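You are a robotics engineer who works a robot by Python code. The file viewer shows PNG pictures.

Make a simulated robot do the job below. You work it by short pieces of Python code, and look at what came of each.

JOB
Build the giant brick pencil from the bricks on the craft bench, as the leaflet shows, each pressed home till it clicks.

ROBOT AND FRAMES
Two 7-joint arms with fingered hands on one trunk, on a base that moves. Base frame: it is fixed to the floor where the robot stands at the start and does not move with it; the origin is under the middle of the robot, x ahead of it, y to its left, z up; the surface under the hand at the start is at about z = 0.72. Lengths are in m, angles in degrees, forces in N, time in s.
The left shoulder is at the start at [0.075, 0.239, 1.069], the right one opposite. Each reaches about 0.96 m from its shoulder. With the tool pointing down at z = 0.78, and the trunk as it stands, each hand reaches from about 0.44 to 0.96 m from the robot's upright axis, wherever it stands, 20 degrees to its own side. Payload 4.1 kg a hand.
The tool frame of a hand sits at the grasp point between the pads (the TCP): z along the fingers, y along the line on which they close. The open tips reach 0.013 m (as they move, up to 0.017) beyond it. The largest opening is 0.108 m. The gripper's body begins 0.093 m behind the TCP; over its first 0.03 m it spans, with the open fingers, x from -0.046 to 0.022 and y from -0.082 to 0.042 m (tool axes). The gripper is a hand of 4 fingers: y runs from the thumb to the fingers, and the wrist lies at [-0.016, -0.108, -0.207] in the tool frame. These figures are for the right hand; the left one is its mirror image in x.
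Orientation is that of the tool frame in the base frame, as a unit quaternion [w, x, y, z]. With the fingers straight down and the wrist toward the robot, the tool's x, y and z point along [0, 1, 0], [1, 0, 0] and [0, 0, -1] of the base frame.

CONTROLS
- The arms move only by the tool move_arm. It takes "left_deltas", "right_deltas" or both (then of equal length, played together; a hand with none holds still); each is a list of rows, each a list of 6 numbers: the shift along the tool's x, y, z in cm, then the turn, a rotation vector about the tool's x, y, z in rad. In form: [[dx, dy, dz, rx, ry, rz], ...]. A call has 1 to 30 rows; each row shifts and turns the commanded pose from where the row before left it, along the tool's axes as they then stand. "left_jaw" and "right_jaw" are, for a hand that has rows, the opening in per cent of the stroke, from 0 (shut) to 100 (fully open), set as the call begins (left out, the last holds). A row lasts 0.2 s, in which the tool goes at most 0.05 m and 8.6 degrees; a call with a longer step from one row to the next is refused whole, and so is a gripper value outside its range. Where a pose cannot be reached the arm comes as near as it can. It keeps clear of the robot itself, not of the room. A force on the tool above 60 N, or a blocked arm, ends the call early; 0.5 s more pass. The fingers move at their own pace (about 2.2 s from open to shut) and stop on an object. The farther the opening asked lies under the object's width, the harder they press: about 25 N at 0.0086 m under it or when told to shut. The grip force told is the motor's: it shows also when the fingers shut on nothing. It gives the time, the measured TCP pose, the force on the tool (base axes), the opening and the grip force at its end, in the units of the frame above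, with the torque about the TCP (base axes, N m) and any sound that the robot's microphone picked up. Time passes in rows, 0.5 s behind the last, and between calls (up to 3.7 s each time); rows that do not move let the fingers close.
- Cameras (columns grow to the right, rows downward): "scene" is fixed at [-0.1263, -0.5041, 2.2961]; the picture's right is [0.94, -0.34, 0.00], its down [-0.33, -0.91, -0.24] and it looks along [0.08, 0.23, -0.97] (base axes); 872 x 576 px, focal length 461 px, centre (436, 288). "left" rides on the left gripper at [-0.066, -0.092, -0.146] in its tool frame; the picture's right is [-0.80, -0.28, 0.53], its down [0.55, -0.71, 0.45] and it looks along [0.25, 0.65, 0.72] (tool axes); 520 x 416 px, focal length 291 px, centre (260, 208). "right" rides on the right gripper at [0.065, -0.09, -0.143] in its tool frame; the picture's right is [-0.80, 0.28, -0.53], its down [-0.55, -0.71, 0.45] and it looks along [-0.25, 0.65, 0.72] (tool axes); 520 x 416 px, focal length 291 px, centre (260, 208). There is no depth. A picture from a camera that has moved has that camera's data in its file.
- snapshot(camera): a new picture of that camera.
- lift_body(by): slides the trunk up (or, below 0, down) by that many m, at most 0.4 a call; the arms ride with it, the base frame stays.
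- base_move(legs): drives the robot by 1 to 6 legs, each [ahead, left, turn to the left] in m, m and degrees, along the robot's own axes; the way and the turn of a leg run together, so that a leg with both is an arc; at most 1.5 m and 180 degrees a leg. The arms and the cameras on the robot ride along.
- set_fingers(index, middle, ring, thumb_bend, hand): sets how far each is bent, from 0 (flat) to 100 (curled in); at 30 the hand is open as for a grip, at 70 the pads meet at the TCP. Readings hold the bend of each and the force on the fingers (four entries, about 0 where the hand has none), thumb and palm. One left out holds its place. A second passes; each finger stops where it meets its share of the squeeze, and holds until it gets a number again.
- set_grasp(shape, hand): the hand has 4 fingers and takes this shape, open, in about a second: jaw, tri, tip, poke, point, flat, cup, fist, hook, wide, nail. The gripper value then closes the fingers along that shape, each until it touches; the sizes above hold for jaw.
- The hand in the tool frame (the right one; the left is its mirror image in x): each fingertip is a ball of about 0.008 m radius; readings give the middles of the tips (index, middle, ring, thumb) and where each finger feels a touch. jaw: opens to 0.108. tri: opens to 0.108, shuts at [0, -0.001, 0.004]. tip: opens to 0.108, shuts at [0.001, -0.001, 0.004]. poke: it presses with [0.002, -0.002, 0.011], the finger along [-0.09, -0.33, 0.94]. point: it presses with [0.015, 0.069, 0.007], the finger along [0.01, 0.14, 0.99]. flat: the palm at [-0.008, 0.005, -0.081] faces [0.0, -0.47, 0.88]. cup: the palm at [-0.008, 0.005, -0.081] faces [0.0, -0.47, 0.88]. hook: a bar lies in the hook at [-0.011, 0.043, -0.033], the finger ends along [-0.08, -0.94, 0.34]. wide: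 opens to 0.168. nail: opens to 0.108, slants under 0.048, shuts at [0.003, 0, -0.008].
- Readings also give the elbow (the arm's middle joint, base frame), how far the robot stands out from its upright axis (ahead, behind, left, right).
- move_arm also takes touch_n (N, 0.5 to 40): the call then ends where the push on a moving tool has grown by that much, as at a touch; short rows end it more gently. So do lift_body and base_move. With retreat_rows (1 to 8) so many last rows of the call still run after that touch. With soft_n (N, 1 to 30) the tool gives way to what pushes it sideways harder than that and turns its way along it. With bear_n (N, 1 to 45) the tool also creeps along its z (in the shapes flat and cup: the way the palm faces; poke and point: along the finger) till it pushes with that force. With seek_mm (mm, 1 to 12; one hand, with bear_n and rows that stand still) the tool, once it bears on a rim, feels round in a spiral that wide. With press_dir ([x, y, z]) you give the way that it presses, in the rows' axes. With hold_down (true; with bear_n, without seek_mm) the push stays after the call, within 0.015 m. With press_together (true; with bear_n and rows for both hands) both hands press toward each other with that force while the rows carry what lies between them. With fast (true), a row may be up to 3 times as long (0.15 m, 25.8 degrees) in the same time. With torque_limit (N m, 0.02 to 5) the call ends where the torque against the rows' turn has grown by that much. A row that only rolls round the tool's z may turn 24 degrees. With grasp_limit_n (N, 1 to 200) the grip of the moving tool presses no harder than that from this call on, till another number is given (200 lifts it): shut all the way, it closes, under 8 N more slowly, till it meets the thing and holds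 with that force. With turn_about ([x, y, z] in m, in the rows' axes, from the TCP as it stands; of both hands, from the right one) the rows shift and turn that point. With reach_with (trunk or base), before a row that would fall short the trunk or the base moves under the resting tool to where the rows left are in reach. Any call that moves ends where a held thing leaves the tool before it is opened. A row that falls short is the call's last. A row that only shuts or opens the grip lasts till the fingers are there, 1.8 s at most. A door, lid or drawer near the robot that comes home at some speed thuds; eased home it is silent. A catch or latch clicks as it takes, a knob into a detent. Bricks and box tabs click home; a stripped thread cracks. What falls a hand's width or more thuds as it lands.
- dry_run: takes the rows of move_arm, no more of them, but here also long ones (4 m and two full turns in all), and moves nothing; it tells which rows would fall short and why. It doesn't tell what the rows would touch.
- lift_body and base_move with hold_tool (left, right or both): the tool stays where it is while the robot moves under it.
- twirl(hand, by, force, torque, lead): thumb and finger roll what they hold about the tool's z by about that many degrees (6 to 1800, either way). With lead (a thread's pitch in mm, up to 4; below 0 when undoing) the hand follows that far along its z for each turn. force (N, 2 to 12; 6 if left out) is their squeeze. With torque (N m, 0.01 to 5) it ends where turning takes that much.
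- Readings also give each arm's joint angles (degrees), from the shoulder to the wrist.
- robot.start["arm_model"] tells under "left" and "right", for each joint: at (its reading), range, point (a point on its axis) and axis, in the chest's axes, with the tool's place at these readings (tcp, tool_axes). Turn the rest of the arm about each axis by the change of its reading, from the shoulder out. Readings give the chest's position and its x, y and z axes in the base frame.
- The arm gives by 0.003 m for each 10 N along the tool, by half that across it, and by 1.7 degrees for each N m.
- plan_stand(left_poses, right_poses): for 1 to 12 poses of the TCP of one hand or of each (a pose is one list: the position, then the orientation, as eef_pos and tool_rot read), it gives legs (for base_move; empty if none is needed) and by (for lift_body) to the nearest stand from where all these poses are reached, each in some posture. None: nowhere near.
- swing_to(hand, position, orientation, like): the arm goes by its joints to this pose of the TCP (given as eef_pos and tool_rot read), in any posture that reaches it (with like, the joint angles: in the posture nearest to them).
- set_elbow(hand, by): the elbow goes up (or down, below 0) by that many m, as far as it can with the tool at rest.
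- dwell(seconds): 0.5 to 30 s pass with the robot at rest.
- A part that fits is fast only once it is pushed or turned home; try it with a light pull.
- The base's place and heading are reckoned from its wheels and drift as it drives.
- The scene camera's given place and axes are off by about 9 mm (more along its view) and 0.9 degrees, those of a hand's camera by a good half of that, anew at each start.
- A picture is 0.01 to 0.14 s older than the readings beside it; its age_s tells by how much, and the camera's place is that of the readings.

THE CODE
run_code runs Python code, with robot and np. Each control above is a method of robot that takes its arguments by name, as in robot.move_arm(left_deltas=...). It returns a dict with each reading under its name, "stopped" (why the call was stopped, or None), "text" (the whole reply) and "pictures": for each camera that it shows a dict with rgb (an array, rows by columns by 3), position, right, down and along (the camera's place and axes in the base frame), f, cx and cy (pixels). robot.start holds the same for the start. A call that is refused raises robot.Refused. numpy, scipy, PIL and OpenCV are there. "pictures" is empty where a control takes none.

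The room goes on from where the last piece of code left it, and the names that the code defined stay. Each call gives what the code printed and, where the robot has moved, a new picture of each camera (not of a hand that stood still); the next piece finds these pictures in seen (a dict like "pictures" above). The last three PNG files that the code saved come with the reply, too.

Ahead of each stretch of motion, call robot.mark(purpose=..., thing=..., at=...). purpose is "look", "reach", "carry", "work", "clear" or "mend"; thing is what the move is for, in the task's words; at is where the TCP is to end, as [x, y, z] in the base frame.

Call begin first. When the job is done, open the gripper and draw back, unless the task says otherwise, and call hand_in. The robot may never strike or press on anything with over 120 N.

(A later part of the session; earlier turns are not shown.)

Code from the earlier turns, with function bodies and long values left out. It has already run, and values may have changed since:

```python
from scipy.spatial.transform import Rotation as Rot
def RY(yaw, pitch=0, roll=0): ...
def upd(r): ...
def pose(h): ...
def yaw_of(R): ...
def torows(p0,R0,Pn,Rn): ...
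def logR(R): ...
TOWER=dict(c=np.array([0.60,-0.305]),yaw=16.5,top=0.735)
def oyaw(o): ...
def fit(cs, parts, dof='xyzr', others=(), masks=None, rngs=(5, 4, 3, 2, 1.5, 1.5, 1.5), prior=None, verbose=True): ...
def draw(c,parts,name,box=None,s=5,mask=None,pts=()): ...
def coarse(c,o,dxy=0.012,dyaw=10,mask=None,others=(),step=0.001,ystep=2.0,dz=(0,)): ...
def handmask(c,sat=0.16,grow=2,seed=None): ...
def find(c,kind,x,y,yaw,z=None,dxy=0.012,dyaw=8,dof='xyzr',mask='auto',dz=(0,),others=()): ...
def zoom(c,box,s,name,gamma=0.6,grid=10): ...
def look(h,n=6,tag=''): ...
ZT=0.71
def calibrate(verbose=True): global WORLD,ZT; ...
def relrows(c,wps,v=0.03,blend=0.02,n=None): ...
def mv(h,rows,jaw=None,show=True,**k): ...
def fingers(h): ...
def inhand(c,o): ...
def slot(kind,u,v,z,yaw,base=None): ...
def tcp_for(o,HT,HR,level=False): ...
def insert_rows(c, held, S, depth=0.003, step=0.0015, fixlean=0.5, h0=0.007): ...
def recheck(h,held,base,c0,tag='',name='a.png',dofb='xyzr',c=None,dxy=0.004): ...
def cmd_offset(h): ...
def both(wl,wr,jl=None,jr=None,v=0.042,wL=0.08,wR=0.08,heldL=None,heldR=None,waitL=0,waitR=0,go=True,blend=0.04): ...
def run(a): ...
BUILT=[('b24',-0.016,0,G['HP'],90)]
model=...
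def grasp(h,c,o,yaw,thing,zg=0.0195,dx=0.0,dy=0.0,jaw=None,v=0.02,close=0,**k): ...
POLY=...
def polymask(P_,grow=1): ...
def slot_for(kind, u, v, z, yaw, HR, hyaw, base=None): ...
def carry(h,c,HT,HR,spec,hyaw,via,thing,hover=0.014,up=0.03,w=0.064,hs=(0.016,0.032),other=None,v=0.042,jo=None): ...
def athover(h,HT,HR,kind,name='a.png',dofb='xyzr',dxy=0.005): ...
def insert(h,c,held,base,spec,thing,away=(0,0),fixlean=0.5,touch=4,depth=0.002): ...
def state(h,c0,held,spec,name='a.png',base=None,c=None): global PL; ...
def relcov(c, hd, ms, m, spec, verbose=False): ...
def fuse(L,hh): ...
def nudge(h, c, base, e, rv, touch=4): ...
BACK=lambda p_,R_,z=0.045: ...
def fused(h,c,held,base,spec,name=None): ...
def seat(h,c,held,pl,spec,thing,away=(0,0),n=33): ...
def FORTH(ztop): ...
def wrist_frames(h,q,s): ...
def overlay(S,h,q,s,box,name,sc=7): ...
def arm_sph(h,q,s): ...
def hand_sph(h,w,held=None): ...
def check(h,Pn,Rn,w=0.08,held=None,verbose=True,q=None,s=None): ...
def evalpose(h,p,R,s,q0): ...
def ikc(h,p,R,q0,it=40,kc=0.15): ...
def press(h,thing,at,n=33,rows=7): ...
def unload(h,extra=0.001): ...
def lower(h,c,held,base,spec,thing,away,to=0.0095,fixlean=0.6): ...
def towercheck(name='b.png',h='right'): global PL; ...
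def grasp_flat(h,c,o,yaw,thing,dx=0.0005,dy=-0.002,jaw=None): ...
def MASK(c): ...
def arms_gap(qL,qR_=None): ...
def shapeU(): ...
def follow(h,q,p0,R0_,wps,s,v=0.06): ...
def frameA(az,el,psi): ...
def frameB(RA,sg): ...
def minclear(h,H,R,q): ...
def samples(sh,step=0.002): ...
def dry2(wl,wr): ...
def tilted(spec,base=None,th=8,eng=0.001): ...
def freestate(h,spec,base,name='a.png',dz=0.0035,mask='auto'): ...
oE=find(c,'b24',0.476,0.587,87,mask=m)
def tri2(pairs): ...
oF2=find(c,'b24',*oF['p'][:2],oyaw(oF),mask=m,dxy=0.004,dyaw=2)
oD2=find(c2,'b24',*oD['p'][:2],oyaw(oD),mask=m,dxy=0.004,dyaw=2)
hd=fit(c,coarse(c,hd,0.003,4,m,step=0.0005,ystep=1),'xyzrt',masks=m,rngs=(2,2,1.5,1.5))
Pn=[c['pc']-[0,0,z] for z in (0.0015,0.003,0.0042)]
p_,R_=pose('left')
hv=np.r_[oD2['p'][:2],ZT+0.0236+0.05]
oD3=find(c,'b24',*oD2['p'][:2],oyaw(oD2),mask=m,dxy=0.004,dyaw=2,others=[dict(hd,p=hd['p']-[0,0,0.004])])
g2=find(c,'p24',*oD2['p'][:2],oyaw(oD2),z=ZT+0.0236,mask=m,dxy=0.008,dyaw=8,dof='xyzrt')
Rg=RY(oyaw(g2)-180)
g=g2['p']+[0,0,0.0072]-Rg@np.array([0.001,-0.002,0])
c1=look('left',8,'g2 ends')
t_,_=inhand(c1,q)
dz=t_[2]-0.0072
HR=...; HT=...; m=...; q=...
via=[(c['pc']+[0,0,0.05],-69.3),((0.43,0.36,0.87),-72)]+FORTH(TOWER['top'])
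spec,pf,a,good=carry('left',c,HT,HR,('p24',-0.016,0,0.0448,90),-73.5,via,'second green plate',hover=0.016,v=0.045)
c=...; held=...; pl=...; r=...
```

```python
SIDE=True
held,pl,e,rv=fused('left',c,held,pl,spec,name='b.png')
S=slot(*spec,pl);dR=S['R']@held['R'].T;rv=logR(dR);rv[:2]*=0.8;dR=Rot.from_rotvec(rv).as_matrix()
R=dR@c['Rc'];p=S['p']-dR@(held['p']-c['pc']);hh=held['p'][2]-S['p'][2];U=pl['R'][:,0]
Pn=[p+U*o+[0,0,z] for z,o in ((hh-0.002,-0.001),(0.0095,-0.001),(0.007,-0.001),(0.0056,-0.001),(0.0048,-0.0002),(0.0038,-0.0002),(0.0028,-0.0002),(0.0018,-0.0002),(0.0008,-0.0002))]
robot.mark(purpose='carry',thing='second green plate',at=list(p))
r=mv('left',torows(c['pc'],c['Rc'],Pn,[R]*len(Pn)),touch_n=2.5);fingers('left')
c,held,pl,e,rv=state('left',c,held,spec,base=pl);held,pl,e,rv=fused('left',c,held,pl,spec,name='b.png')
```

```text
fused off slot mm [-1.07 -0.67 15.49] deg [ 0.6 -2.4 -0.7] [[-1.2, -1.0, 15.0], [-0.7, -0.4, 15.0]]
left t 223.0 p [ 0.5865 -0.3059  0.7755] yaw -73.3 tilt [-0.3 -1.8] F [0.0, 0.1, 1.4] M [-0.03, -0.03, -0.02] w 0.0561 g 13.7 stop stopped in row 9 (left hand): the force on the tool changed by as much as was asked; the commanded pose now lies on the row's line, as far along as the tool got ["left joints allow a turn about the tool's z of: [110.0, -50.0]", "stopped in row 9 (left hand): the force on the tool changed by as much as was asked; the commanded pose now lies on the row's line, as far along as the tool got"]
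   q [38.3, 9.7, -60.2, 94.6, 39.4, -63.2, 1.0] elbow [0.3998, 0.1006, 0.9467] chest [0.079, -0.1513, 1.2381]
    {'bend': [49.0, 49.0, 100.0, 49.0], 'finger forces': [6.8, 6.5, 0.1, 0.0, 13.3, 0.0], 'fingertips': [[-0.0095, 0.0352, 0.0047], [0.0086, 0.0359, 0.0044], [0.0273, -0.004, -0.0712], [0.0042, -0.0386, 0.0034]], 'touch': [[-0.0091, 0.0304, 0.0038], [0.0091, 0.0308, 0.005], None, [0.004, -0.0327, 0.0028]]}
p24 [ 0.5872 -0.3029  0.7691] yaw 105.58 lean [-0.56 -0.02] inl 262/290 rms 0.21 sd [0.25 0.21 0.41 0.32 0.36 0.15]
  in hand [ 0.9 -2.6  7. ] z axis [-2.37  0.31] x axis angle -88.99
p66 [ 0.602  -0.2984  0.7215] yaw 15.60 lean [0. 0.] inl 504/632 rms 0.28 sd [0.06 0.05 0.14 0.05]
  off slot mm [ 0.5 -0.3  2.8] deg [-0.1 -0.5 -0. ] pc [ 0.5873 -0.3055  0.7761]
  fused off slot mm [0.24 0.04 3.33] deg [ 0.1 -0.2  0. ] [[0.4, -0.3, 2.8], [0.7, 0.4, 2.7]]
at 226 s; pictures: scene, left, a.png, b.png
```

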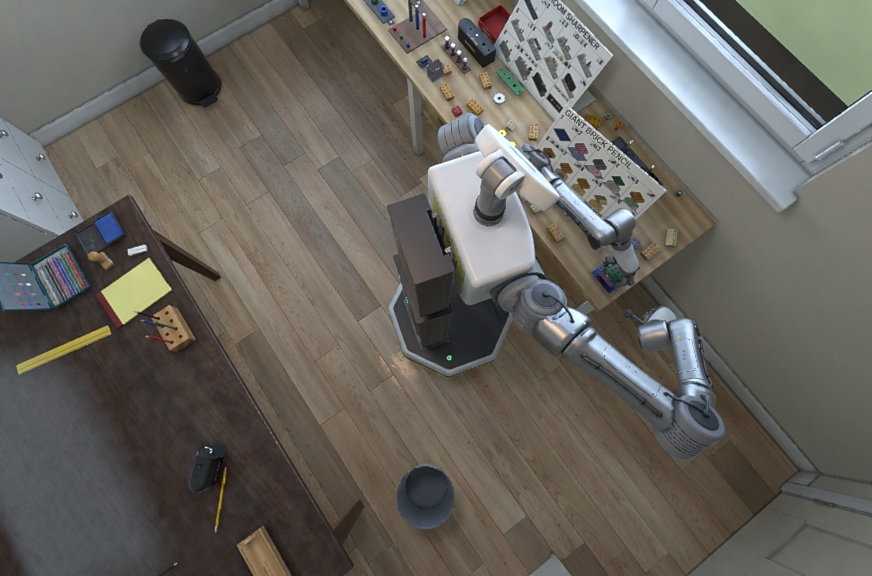

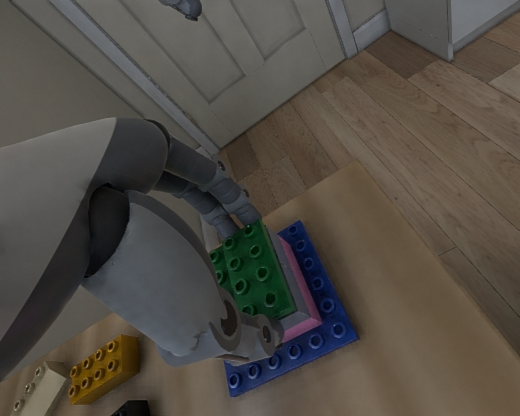

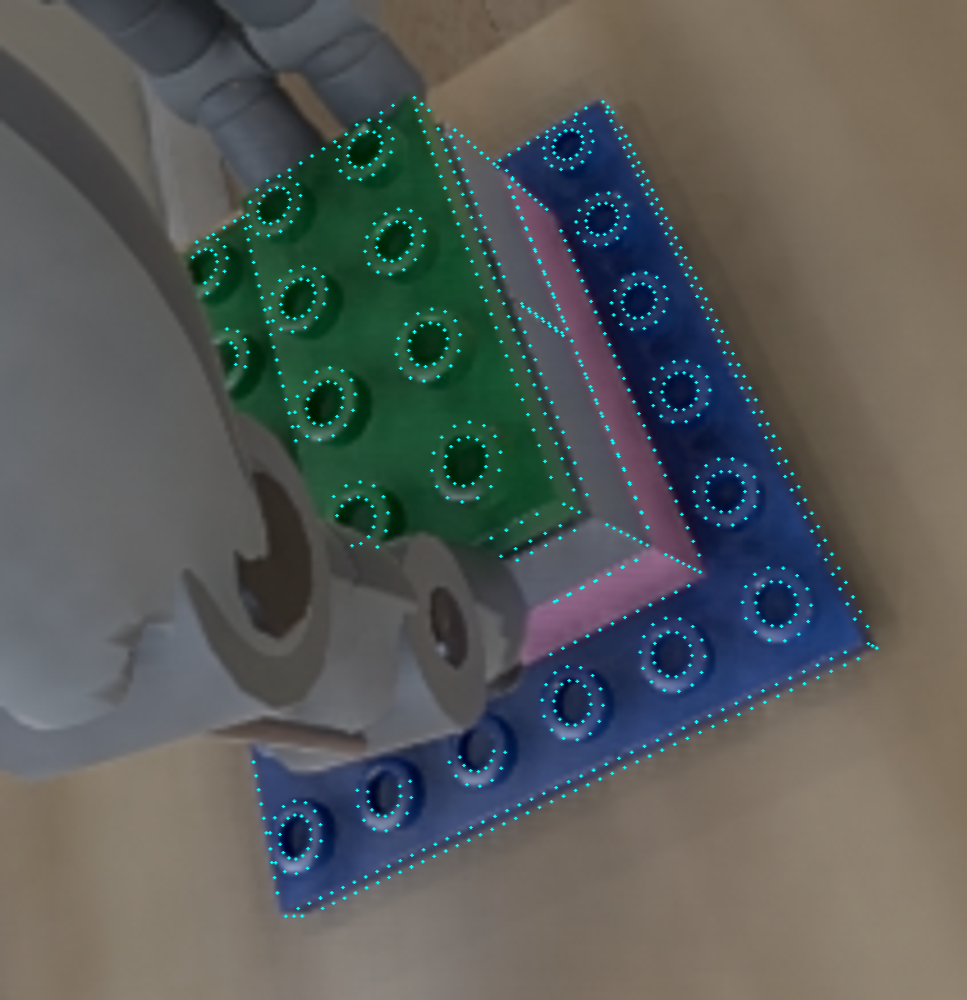

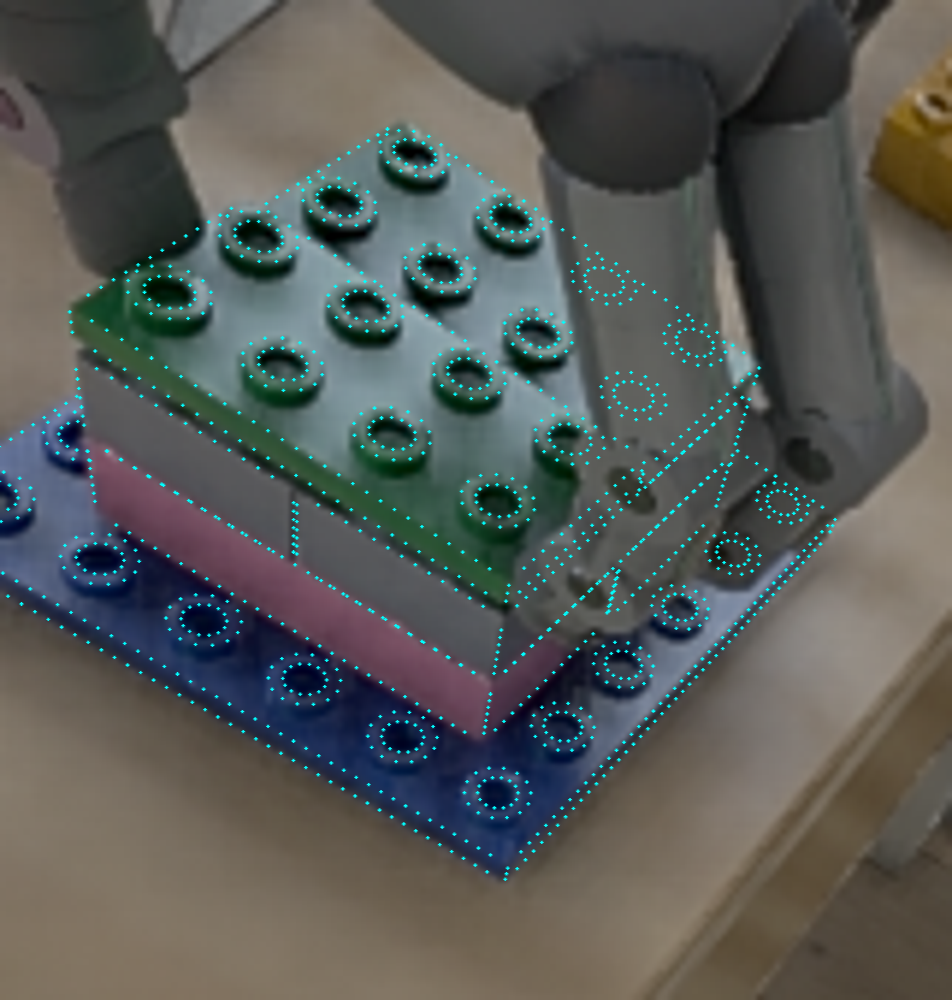

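```python
S=slot(*spec,pl);g=S['p']+[0,0,0.003+0.0064+0.0044+0.0125]+pl['R'][:,0]*0.001;Rl=RY(yaw_of(c['Rc']))
robot.mark(purpose='work',thing='second green plate',at=list(g))
rows=[[0.]*6]*2+relrows(c,[(g+[0,0,0.008],Rl)],n=4)
r=mv('left',rows,jaw=68)
c,held,pl,e,rv=freestate('left',spec,pl,mask=polymask(POLY[('left',57)],3))
if np.hypot(*e[:2])<1.3 and e[2]<4.2:
    hh=c['pc'][2]-g[2];Pn=[g+[0,0,z] for z in np.r_[np.linspace(hh-0.0005,0.003,7),0.001,-0.001,-0.003,-0.005]]
    r=mv('left',torows(c['pc'],c['Rc'],Pn,[c['Rc']]*len(Pn)),jaw=0,grasp_limit_n=200,touch_n=4);fingers('left')
    if r['stopped'] and r['left_gripper_width']<0.008:
        clk=press('left','second green plate',g,33);print('click',clk)
        cr=look('right',6);zoom(cr,(0,40,200,230),5,'b.png',grid=0)
```

```text
left t 228.3 p [ 0.5881 -0.3033  0.8006] yaw -73.4 tilt [0.1 0. ] F [-0.7, 0.0, -0.5] M [0.03, -0.03, -0.04] w 0.0745 g 0.0 stop None ["left joints allow a turn about the tool's z of: [180.0, -60.0]"]
   q [39.3, 10.4, -59.9, 98.4, 37.9, -66.5, 3.1] elbow [0.411, 0.1054, 0.9511] chest [0.0793, -0.1513, 1.2381]
p66 [ 0.603  -0.2989  0.7213] yaw 15.44 lean [0. 0.] inl 617/710 rms 0.29 sd [0.07 0.06 0.15 0.05]
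p24 [ 0.588  -0.3032  0.769 ] yaw 105.39 lean [-0.73 -0.13] inl 276/300 rms 0.19 sd [0.27 0.23 0.49 0.33 0.38 0.15]
  off slot mm [ 0.4 -0.2  2.9] deg [-0.1 -0.7 -0. ] pc [ 0.5881 -0.303   0.8004]
left t 236.2 p [ 0.5876 -0.3026  0.7906] yaw -73.4 tilt [0.1 0. ] F [-0.9, -0.1, 0.1] M [-0.02, -0.02, -0.02] w 0.0002 g 24.8 stop stopped in row 11 (left hand): the force on the tool changed by as much as was asked; the commanded pose now lies on the row's line, as far along as the tool got ["left joints allow a turn about the tool's z of: [130.0, -60.0]", "stopped in row 11 (left hand): the force on the tool changed by as much as was asked; the commanded pose now lies on the row's line, as far along as the tool got"]
   q [38.8, 10.3, -60.3, 97.4, 37.6, -65.5, 2.6] elbow [0.4046, 0.1044, 0.9491] chest [0.0794, -0.1514, 1.2381]
    {'bend': [66.0, 76.0, 100.0, 77.0], 'finger forces': [0.1, 0.1, 0.1, 0.1, 0.1, 0.0], 'fingertips': [[-0.0121, 0.0082, 0.0064], [0.0113, -0.0104, -0.003], [0.0265, -0.0046, -0.0697], [-0.0045, 0.0065, -0.0026]], 'touch': [[-0.0091, 0.0304, 0.0038], [0.0091, 0.0308, 0.005], None, [0.004, -0.0327, 0.0028]]}
left t 238.1 p [ 0.5866 -0.3056  0.7854] yaw -73.7 tilt [-1.  -0.1] F [-5.2, 1.8, 31.6] M [-0.25, 0.22, -0.06] w 0.0002 g 4.8 stop None ["left joints allow a turn about the tool's z of: [110.0, -50.0]"]
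   q [38.4, 10.0, -60.4, 95.9, 38.1, -63.4, 1.4] elbow [0.4038, 0.1021, 0.9454] chest [0.0741, -0.1485, 1.2386]
    {'bend': [67.0, 74.0, 98.0, 75.0], 'finger forces': [0.0, 0.1, 0.0, 0.0, 0.0, 0.0], 'fingertips': [[-0.0123, 0.0057, 0.0048], [0.0096, -0.0055, -0.0001], [0.0273, -0.0077, -0.0643], [-0.0039, 0.0039, -0.0006]], 'touch': [[-0.0091, 0.0304, 0.0038], [0.0091, 0.0308, 0.005], None, [0.004, -0.0327, 0.0028]]}
click False
at 238 s; pictures: scene, left, a.png, b.png
```

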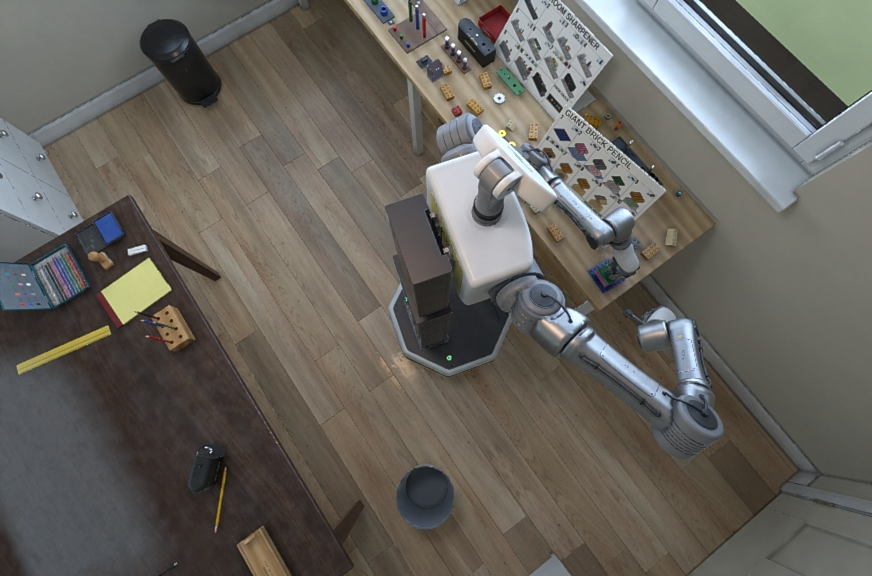

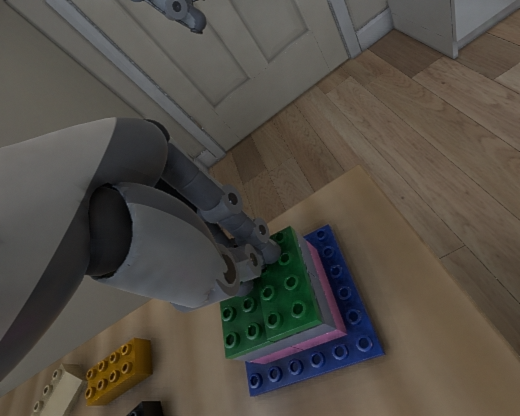

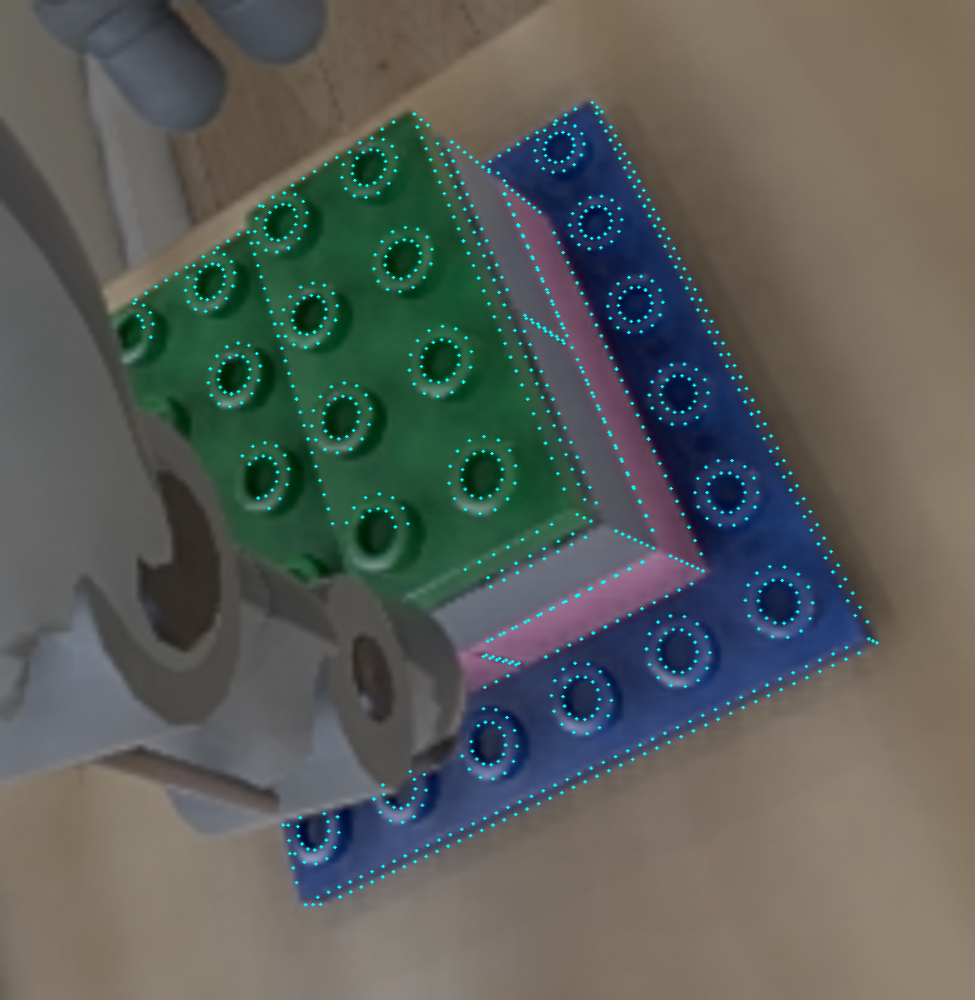

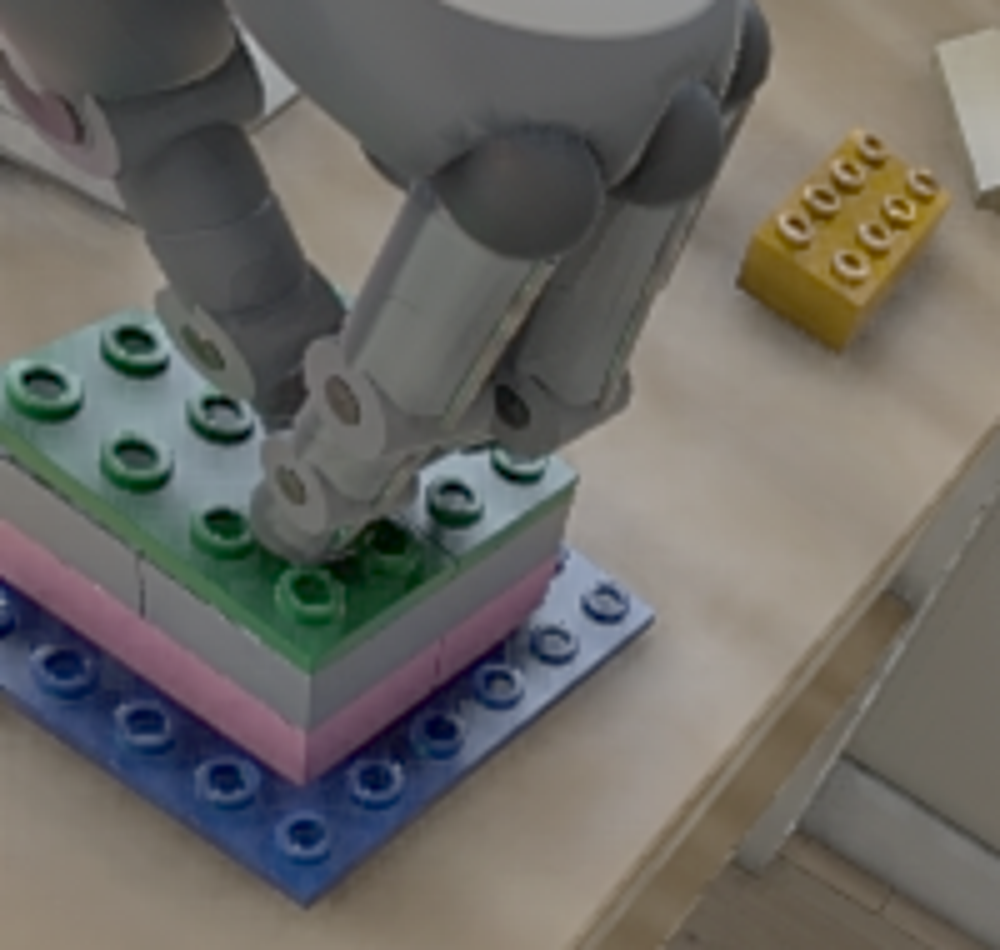

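```python
c=look('left',8,'press');m=handmask(c)
pl0=dict(pl,p=pl['p']+[-0.008,0,0]);ms=coarse(c,model(pl0),0.012,8,m,step=0.001,ystep=1);ms=fit(c,ms,'xyzr',masks=m,rngs=(2,1.5,1.5,1.5),others=[slot(*spec,ms[0])]);pl=ms[0]
S=slot(*spec,pl);hd=fit(c,dict(S,p=S['p']+[0,0,0.001]),'xyzrt',masks=m,others=ms[-3:],rngs=(2,2,1.5,1.5));print(pl['R'].T@(hd['p']-S['p'])*1e3,np.degrees(pl['R'].T@logR(hd['R']@S['R'].T)))
draw(c,[hd]+ms,'a.png',mask=m,s=6)
print('tcp rel plate',pl['R'].T@(c['pc']-S['p'])*1e3);print('tips',[(pl['R'].T@(c['pc']+c['Rc']@t-S['p'])*1e3).round(1) for t in c['tips']]);print(cmd_offset('left'))
print(robot.set_grasp.__doc__)
```

```text
p66 [ 0.5884 -0.2953  0.7211] yaw 9.71 lean [0. 0.] inl 671/835 rms 0.28 sd [0.05 0.04 0.11 0.04]
p24 [ 0.5726 -0.2975  0.7679] yaw 100.10 lean [ 0.27 -3.29] inl 238/263 rms 0.22 sd [0.17 0.15 0.33 0.32 0.38 0.17]
[0.02833301 0.46841242 1.94726598] [ 3.29203742 -0.30156393  0.38168231]
tcp rel plate [ 12.35025519 -10.60777409  19.18176882]
tips [array([  0.8, -17.8,  14.6]), array([21.3, -4.1, 19.1]), array([38.8,  1.6, 83.2]), array([  8.9, -14.9,  19.9])]
[ 0.00047504  0.00176383 -0.01416831]
None
at 243 s; pictures: scene, a.png
```

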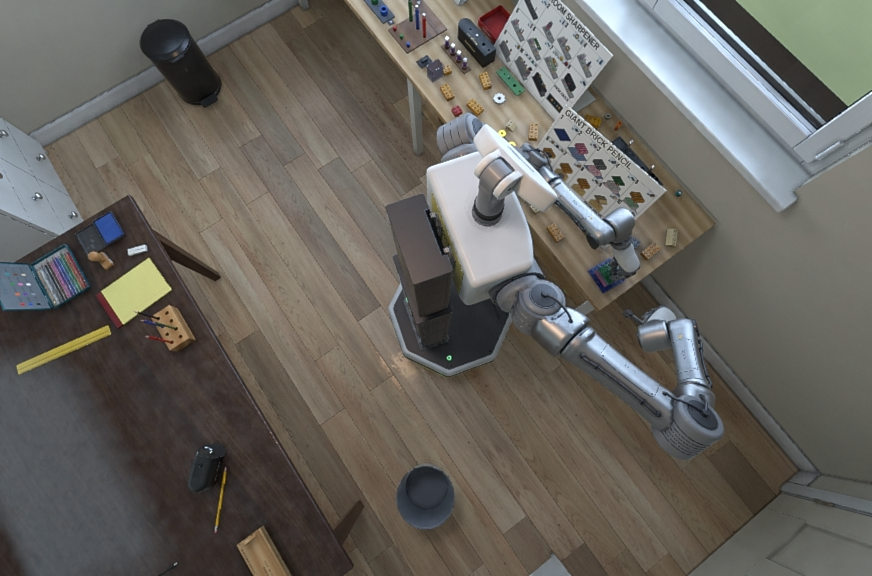

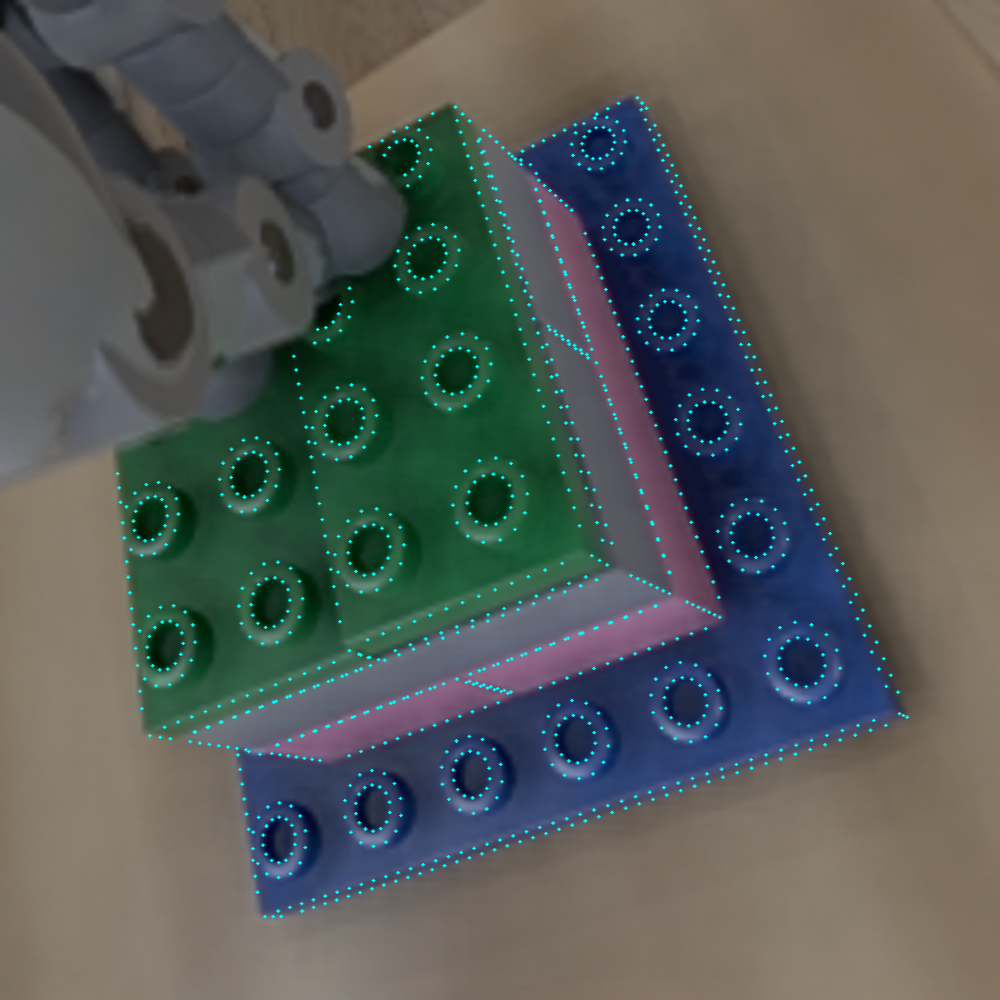

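```python
S=slot(*spec,pl);Rl=RY(-76);off=cmd_offset('left')
g=S['p']+[0,0,0.002+0.0064+0.0125]-Rl@np.array([-0.0027,0.0006,0])
robot.mark(purpose='mend',thing='second green plate',at=list(g))
Pn=[c['pc']+[0,0,0.008],c['pc']+[0,0,0.018],c['pc']+[0,0,0.028],(c['pc']+g)/2-off*[1,1,0]/2+[0,0,0.034],g-off+[0,0,0.022]]
r=mv('left',torows(c['pc'],c['Rc'],Pn,[c['Rc']]*3+[Rl]*2))
r=upd(robot.set_grasp(shape='poke',hand='left'));fingers('left')
c,held,pl,e,rv=freestate('left',spec,pl,dz=0.002)
print('tip rel plate',(pl['R'].T@(c['pc']+c['Rc']@c['tips'][0]-slot(*spec,pl)['p'])*1e3).round(1))
```

```text
left t 246.4 p [ 0.5741 -0.2966  0.807 ] yaw -75.4 tilt [1.2 0.7] F [-1.1, 0.4, -0.3] M [0.02, 0.01, 0.03] w 0.0002 g 25.4 stop None ["left joints allow a turn about the tool's z of: [180.0, -60.0]"]
   q [39.5, 11.6, -60.6, 101.6, 38.5, -69.0, 3.1] elbow [0.4104, 0.11, 0.9531] chest [0.079, -0.1494, 1.2379]
    {'bend': [43.0, 91.0, 93.0, 0.0], 'finger forces': [0.0, 0.0, 0.0, 0.1, 0.0, 0.0], 'fingertips': [[0.0039, 0.0379, 0.0079], [0.0102, -0.0032, -0.0487], [0.0267, -0.0069, -0.056], [-0.0089, 0.0294, -0.0135]], 'touch': [[-0.0091, 0.0304, 0.0038], [0.0091, 0.0308, 0.005], None, [0.004, -0.0327, 0.0028]]}
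p66 [ 0.5889 -0.2947  0.7218] yaw 12.60 lean [0. 0.] inl 749/930 rms 0.27 sd [0.07 0.04 0.14 0.05]
p24 [ 0.5725 -0.2974  0.7696] yaw 103.06 lean [ 0.5  -3.48] inl 291/312 rms 0.23 sd [0.22 0.17 0.42 0.3  0.44 0.17]
  off slot mm [-0.5  0.9  3. ] deg [ 3.5 -0.3  0.5] pc [ 0.574  -0.2963  0.8077]
tip rel plate [  6.4 -35.9  32.4]
at 248 s; pictures: scene, left, a.png
```

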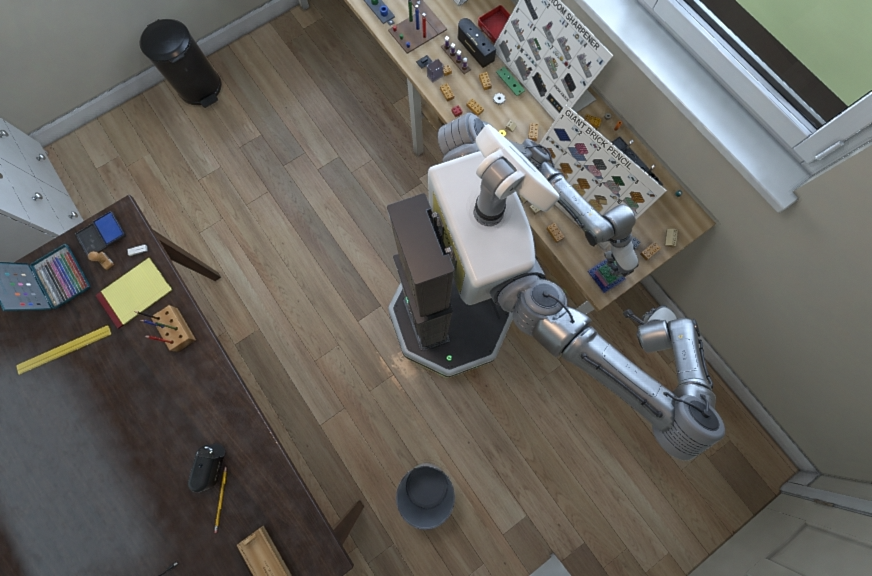

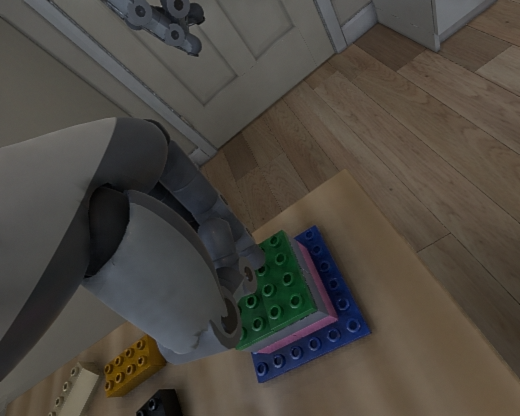

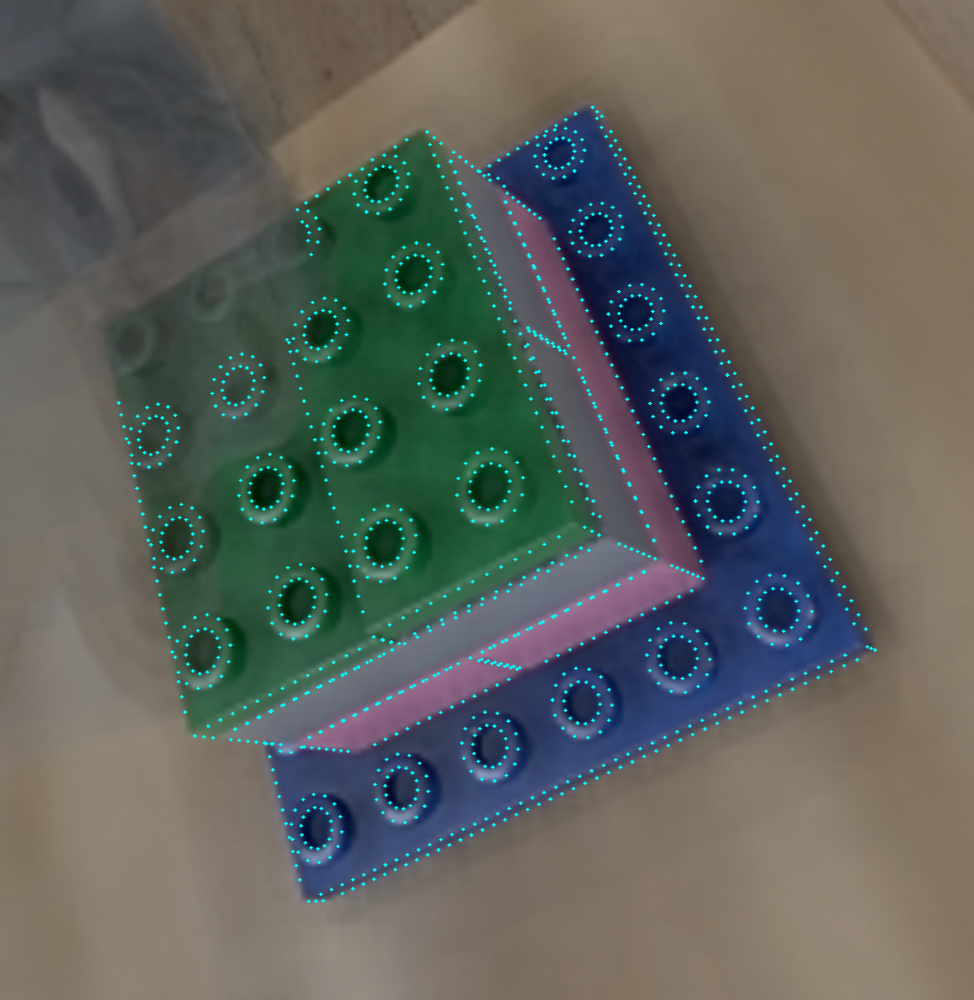

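```python
r=upd(robot.snapshot(camera='left'));print([k for k in r.keys()][:40]);fingers('left')
c=look('left',6,'poke');print(c['tips']);zoom(c,(100,100,420,416),3,'a.png',grid=0,gamma=0.7)
cr=look('right',6);zoom(cr,(0,0,220,230),4,'b.png',grid=0)
```

```text
['stopped', 'text', 'taken', 'pictures']
    {'bend': [43.0, 91.0, 93.0, 0.0], 'finger forces': [0.0, 0.0, 0.0, 0.1, 0.0, 0.0], 'fingertips': [[0.0039, 0.0379, 0.0079], [0.0102, -0.0032, -0.0487], [0.0267, -0.0069, -0.056], [-0.0089, 0.0294, -0.0135]], 'touch': [[-0.0091, 0.0304, 0.0038], [0.0091, 0.0308, 0.005], None, [0.004, -0.0327, 0.0028]]}
[[ 0.0039  0.0379  0.0079]
 [ 0.0102 -0.0032 -0.0487]
 [ 0.0267 -0.0069 -0.056 ]
 [-0.0089  0.0294 -0.0135]]
at 252 s; pictures: a.png, b.png
```

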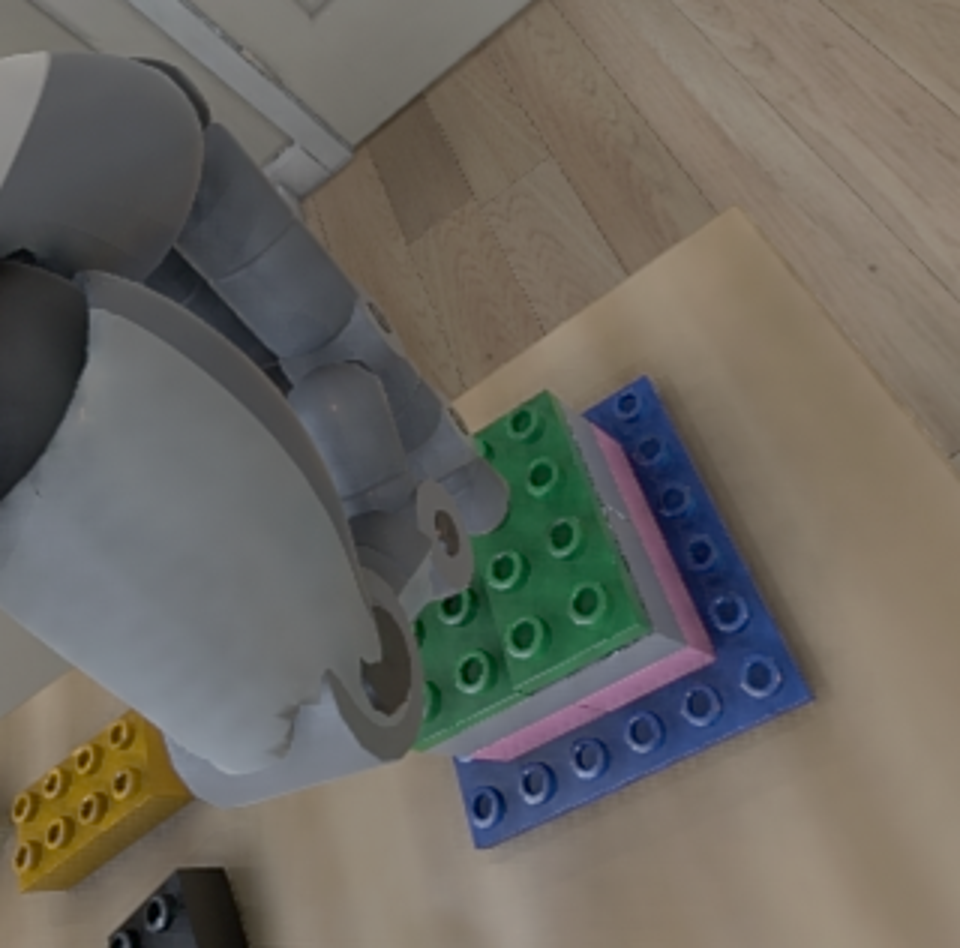

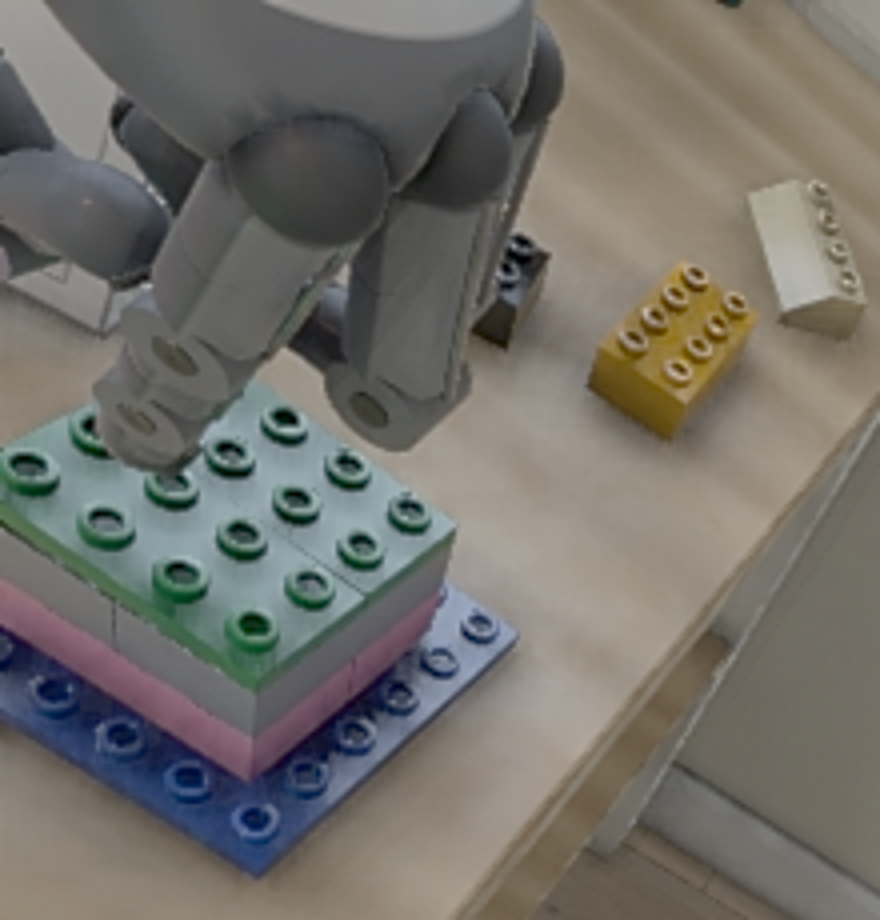

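```python
c,held,pl,e,rv=freestate('left',spec,pl,dz=0.002,name=None)
S=slot(*spec,pl);Rl=c['Rc'];tip=np.array([-0.0027,0.0006,0.0035])
b=S['p']+[0,0,0.002+0.0064+0.008]+pl['R'][:,1]*0.001;g=b-Rl@tip;hh=c['pc'][2]-g[2];print(c['pc']-g)
Pn=[g+[0,0,z] for z in np.r_[np.linspace(hh-0.003,0.004,4),0.002,0.0,-0.002,-0.004]]
robot.mark(purpose='work',thing='second green plate',at=list(g))
r=mv('left',torows(c['pc'],c['Rc'],Pn,[Rl]*len(Pn)),touch_n=3);fingers('left')
c,held,pl,e,rv=freestate('left',spec,pl,dz=0.002)
t=(pl['R'].T@(c['pc']+c['Rc']@c['tips'][0]-slot(*spec,pl)['p'])*1e3);print('tip rel plate',t.round(1))
if r['stopped'] and abs(t[0])<4 and -3<t[1]<7:
    r=mv('left',[[0]*6]*8,bear_n=33,press_dir=[float(x) for x in c['Rc'].T@[0,0,-1]]);fingers('left');print('click' in r['text'])
    cr=look('right',6);zoom(cr,(0,0,220,230),4,'b.png',grid=0)
```

```text
p66 [ 0.5889 -0.2947  0.7219] yaw 12.64 lean [0. 0.] inl 674/807 rms 0.30 sd [0.08 0.05 0.18 0.05]
p24 [ 0.5725 -0.2972  0.7697] yaw 103.10 lean [ 0.36 -3.59] inl 246/269 rms 0.21 sd [0.21 0.17 0.42 0.31 0.47 0.18]
  off slot mm [-0.5  1.1  3. ] deg [ 3.6 -0.4  0.5] pc [ 0.574  -0.2963  0.8076]
[-0.00152498 -0.00024349  0.02091336]
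left t 256.2 p [ 0.575  -0.2948  0.7861] yaw -75.4 tilt [1.3 0.6] F [0.0, 0.4, 2.5] M [-0.03, 0.06, 0.03] w 0.0002 g 0.1 stop stopped in row 8 (left hand): the force on the tool changed by as much as was asked; the commanded pose now lies on the row's line, as far along as the tool got ["left joints allow a turn about the tool's z of: [180.0, -60.0]", "stopped in row 8 (left hand): the force on the tool changed by as much as was asked; the commanded pose now lies on the row's line, as far along as the tool got"]
   q [38.4, 11.3, -61.5, 98.9, 38.0, -66.3, 1.6] elbow [0.403, 0.114, 0.9476] chest [0.079, -0.1495, 1.2379]
    {'bend': [71.0, 93.0, 95.0, 100.0], 'finger forces': [1.5, 0.0, 0.1, 0.0, 0.0, 0.0], 'fingertips': [[-0.0025, 0.0009, 0.0025], [0.0105, -0.0042, -0.0506], [0.0273, -0.0067, -0.0595], [-0.0066, -0.0029, -0.0435]], 'touch': [[-0.0043, 0.0002, 0.0096], None, None, None]}
p66 [ 0.5886 -0.2933  0.721 ] yaw 12.51 lean [0. 0.] inl 482/547 rms 0.23 sd [0.07 0.05 0.16 0.05]
p24 [ 0.5733 -0.2967  0.7673] yaw 102.75 lean [ 0.2  -3.04] inl 163/182 rms 0.21 sd [0.3  0.27 0.53 0.34 0.55 0.21]
  off slot mm [0.3 0.1 1.4] deg [ 3.  -0.5  0.2] pc [ 0.5758 -0.2945  0.785 ]
tip rel plate [ 0.8  0.7 16.6]
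left t 260.7 p [ 0.5774 -0.2996  0.7819] yaw -75.4 tilt [0.5 0.8] F [1.0, -2.1, 33.9] M [-0.04, 0.23, 0.05] w 0.0002 g 0.1 stop None ["left joints allow a turn about the tool's z of: [120.0, -60.0]", 'heard: click']
   q [38.3, 10.8, -61.6, 97.4, 38.0, -64.7, 0.9] elbow [0.4017, 0.1086, 0.9483] chest [0.0748, -0.1495, 1.2386]
    {'bend': [72.0, 93.0, 95.0, 100.0], 'finger forces': [33.4, 0.0, 0.0, 0.0, 0.0, 0.0], 'fingertips': [[-0.0029, -0.0043, 0.0027], [0.0105, -0.0042, -0.0506], [0.0273, -0.0067, -0.0595], [-0.0057, -0.0042, -0.0443]], 'touch': [[-0.0059, -0.001, 0.0103], None, None, None]}
True
at 261 s; pictures: scene, left, a.png, b.png
```

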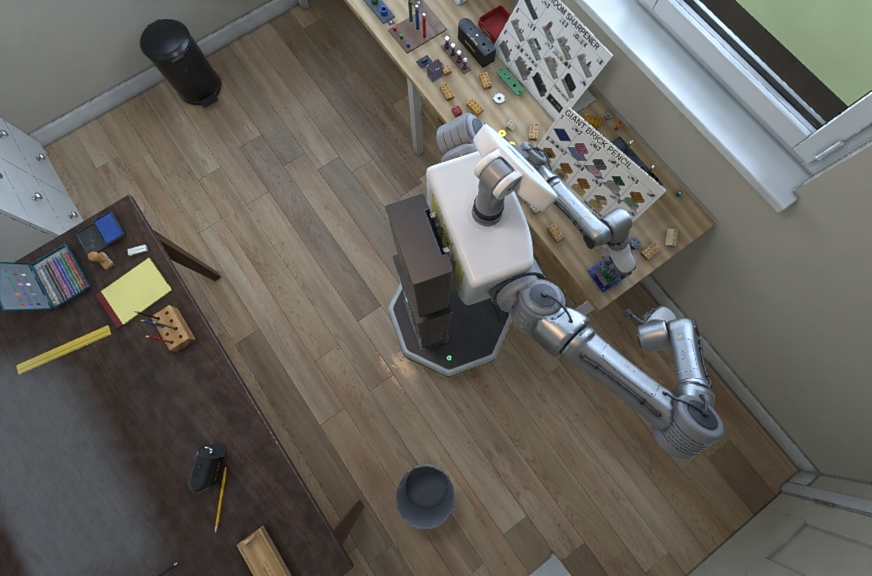

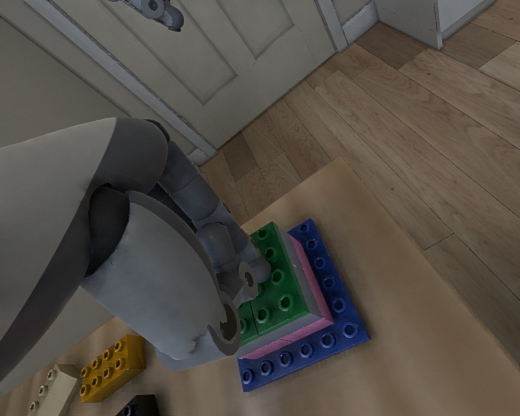

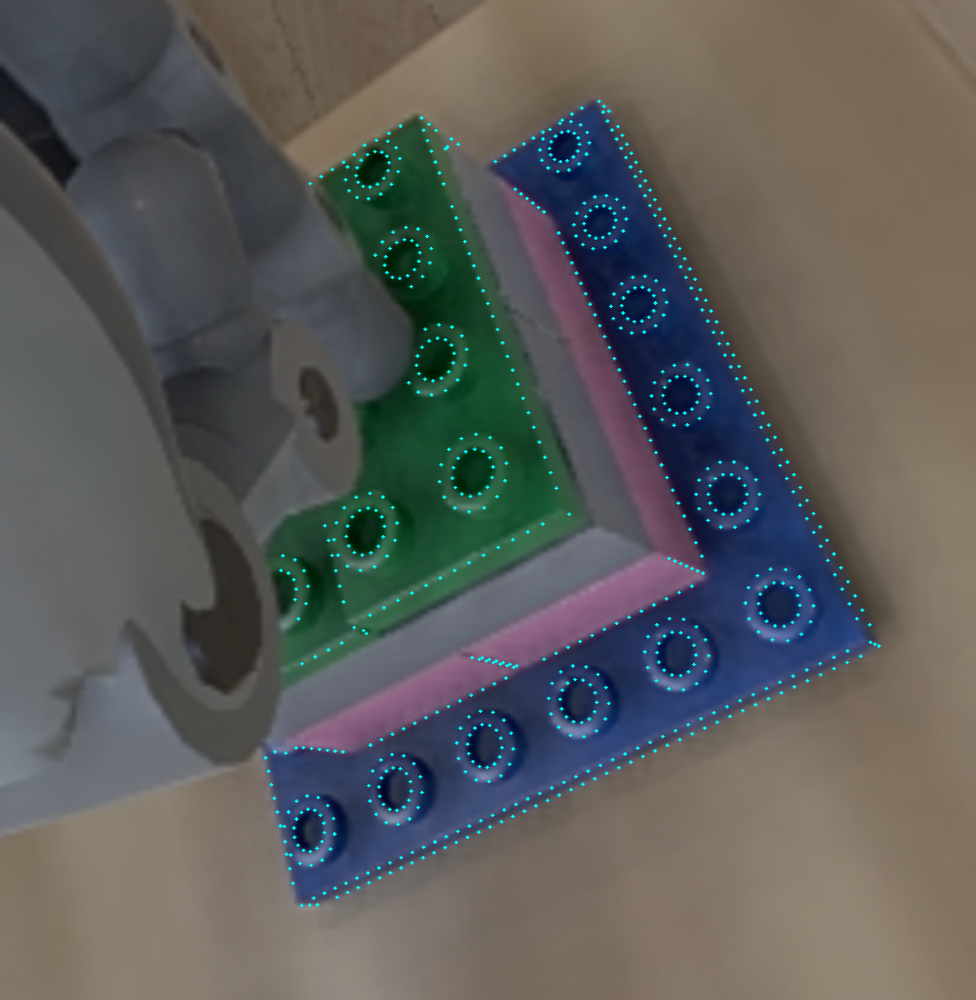

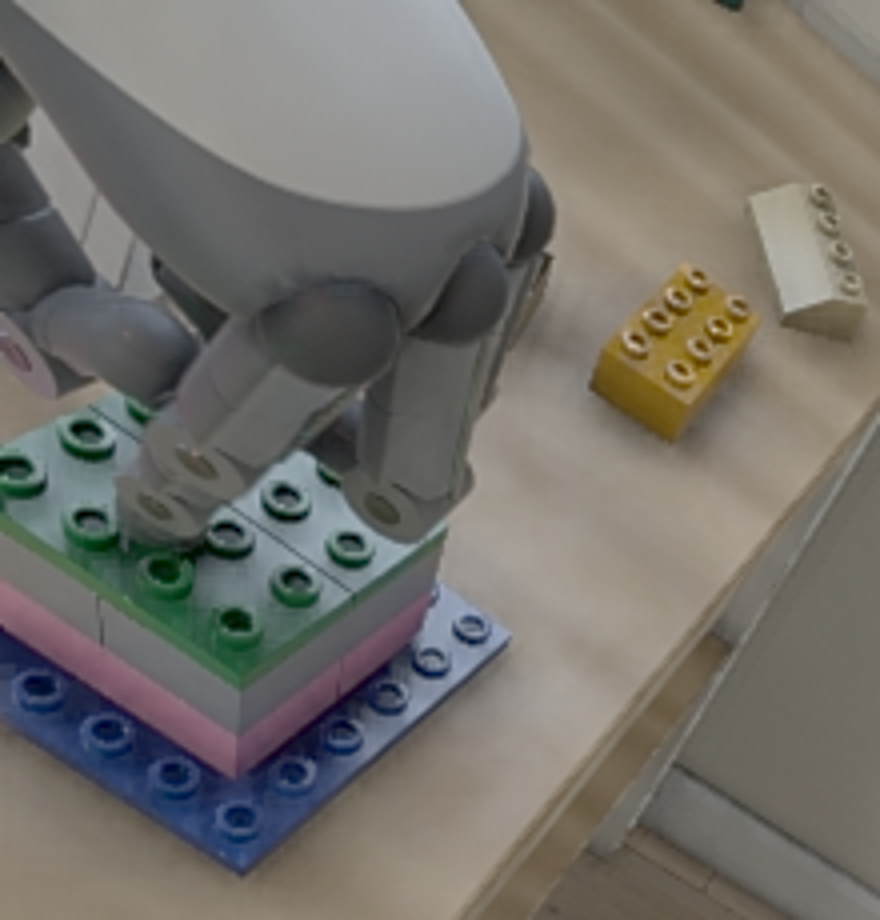

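```python
BUILT.append(spec);PL=dict(pl,p=np.r_[pl['p'][:2],ZT]);TOWER.update(c=PL['p'][:2].copy(),yaw=oyaw(PL))
p_,R_=pose('left');off=cmd_offset('left');print(off)
x,y,yw=WORLD['oC'];hv=np.array([x,y,ZT+0.085])
wl=BACK(p_,R_,0.06)+[(np.array([0.52,0.32,0.89]),RY(-55)),(hv,RY(yw-90))]
wl=[(np.array(a)-(off if i>0 else 0),b) for i,(a,b) in enumerate(wl)]
a,good=both(wl,None,wL=0.05,v=0.045,blend=0.03);print(good)
check('left',[hv,hv-[0,0,0.066]],[RY(yw-90)]*2,0.054,q=check.q);check('left',[hv],[RY(yw-90)],0.108,q=check.q)
```

```text
[-0.00158883  0.0027521  -0.01570723]
left rows 22 margin (3, 11) q [ -1.  80. -29. 116.  60. -32.  10.] {'hand-pencil': (0.027, 15, 6), 'hand-tower': (0.01, 0, 0), 'hand-motor': (0.045, 21, 5)}
rows 22 dry: every row is in reach
True
left rows 2 margin (30, 0) q [  0.  71. -35. 107.  56. -29.   5.] {'hand-pencil': (0.058, 0, 4), 'hand-spools': (0.027, 1, 15), 'hand-motor': (0.006, 1, 7)}
left rows 1 margin (30, 0) q [ -1.  78. -30. 114.  59. -31.   9.] {'hand-pencil': (0.058, 0, 4), 'hand-spools': (0.036, 0, 13), 'hand-motor': (0.023, 0, 5)}
at 263 s; pictures: scene
```

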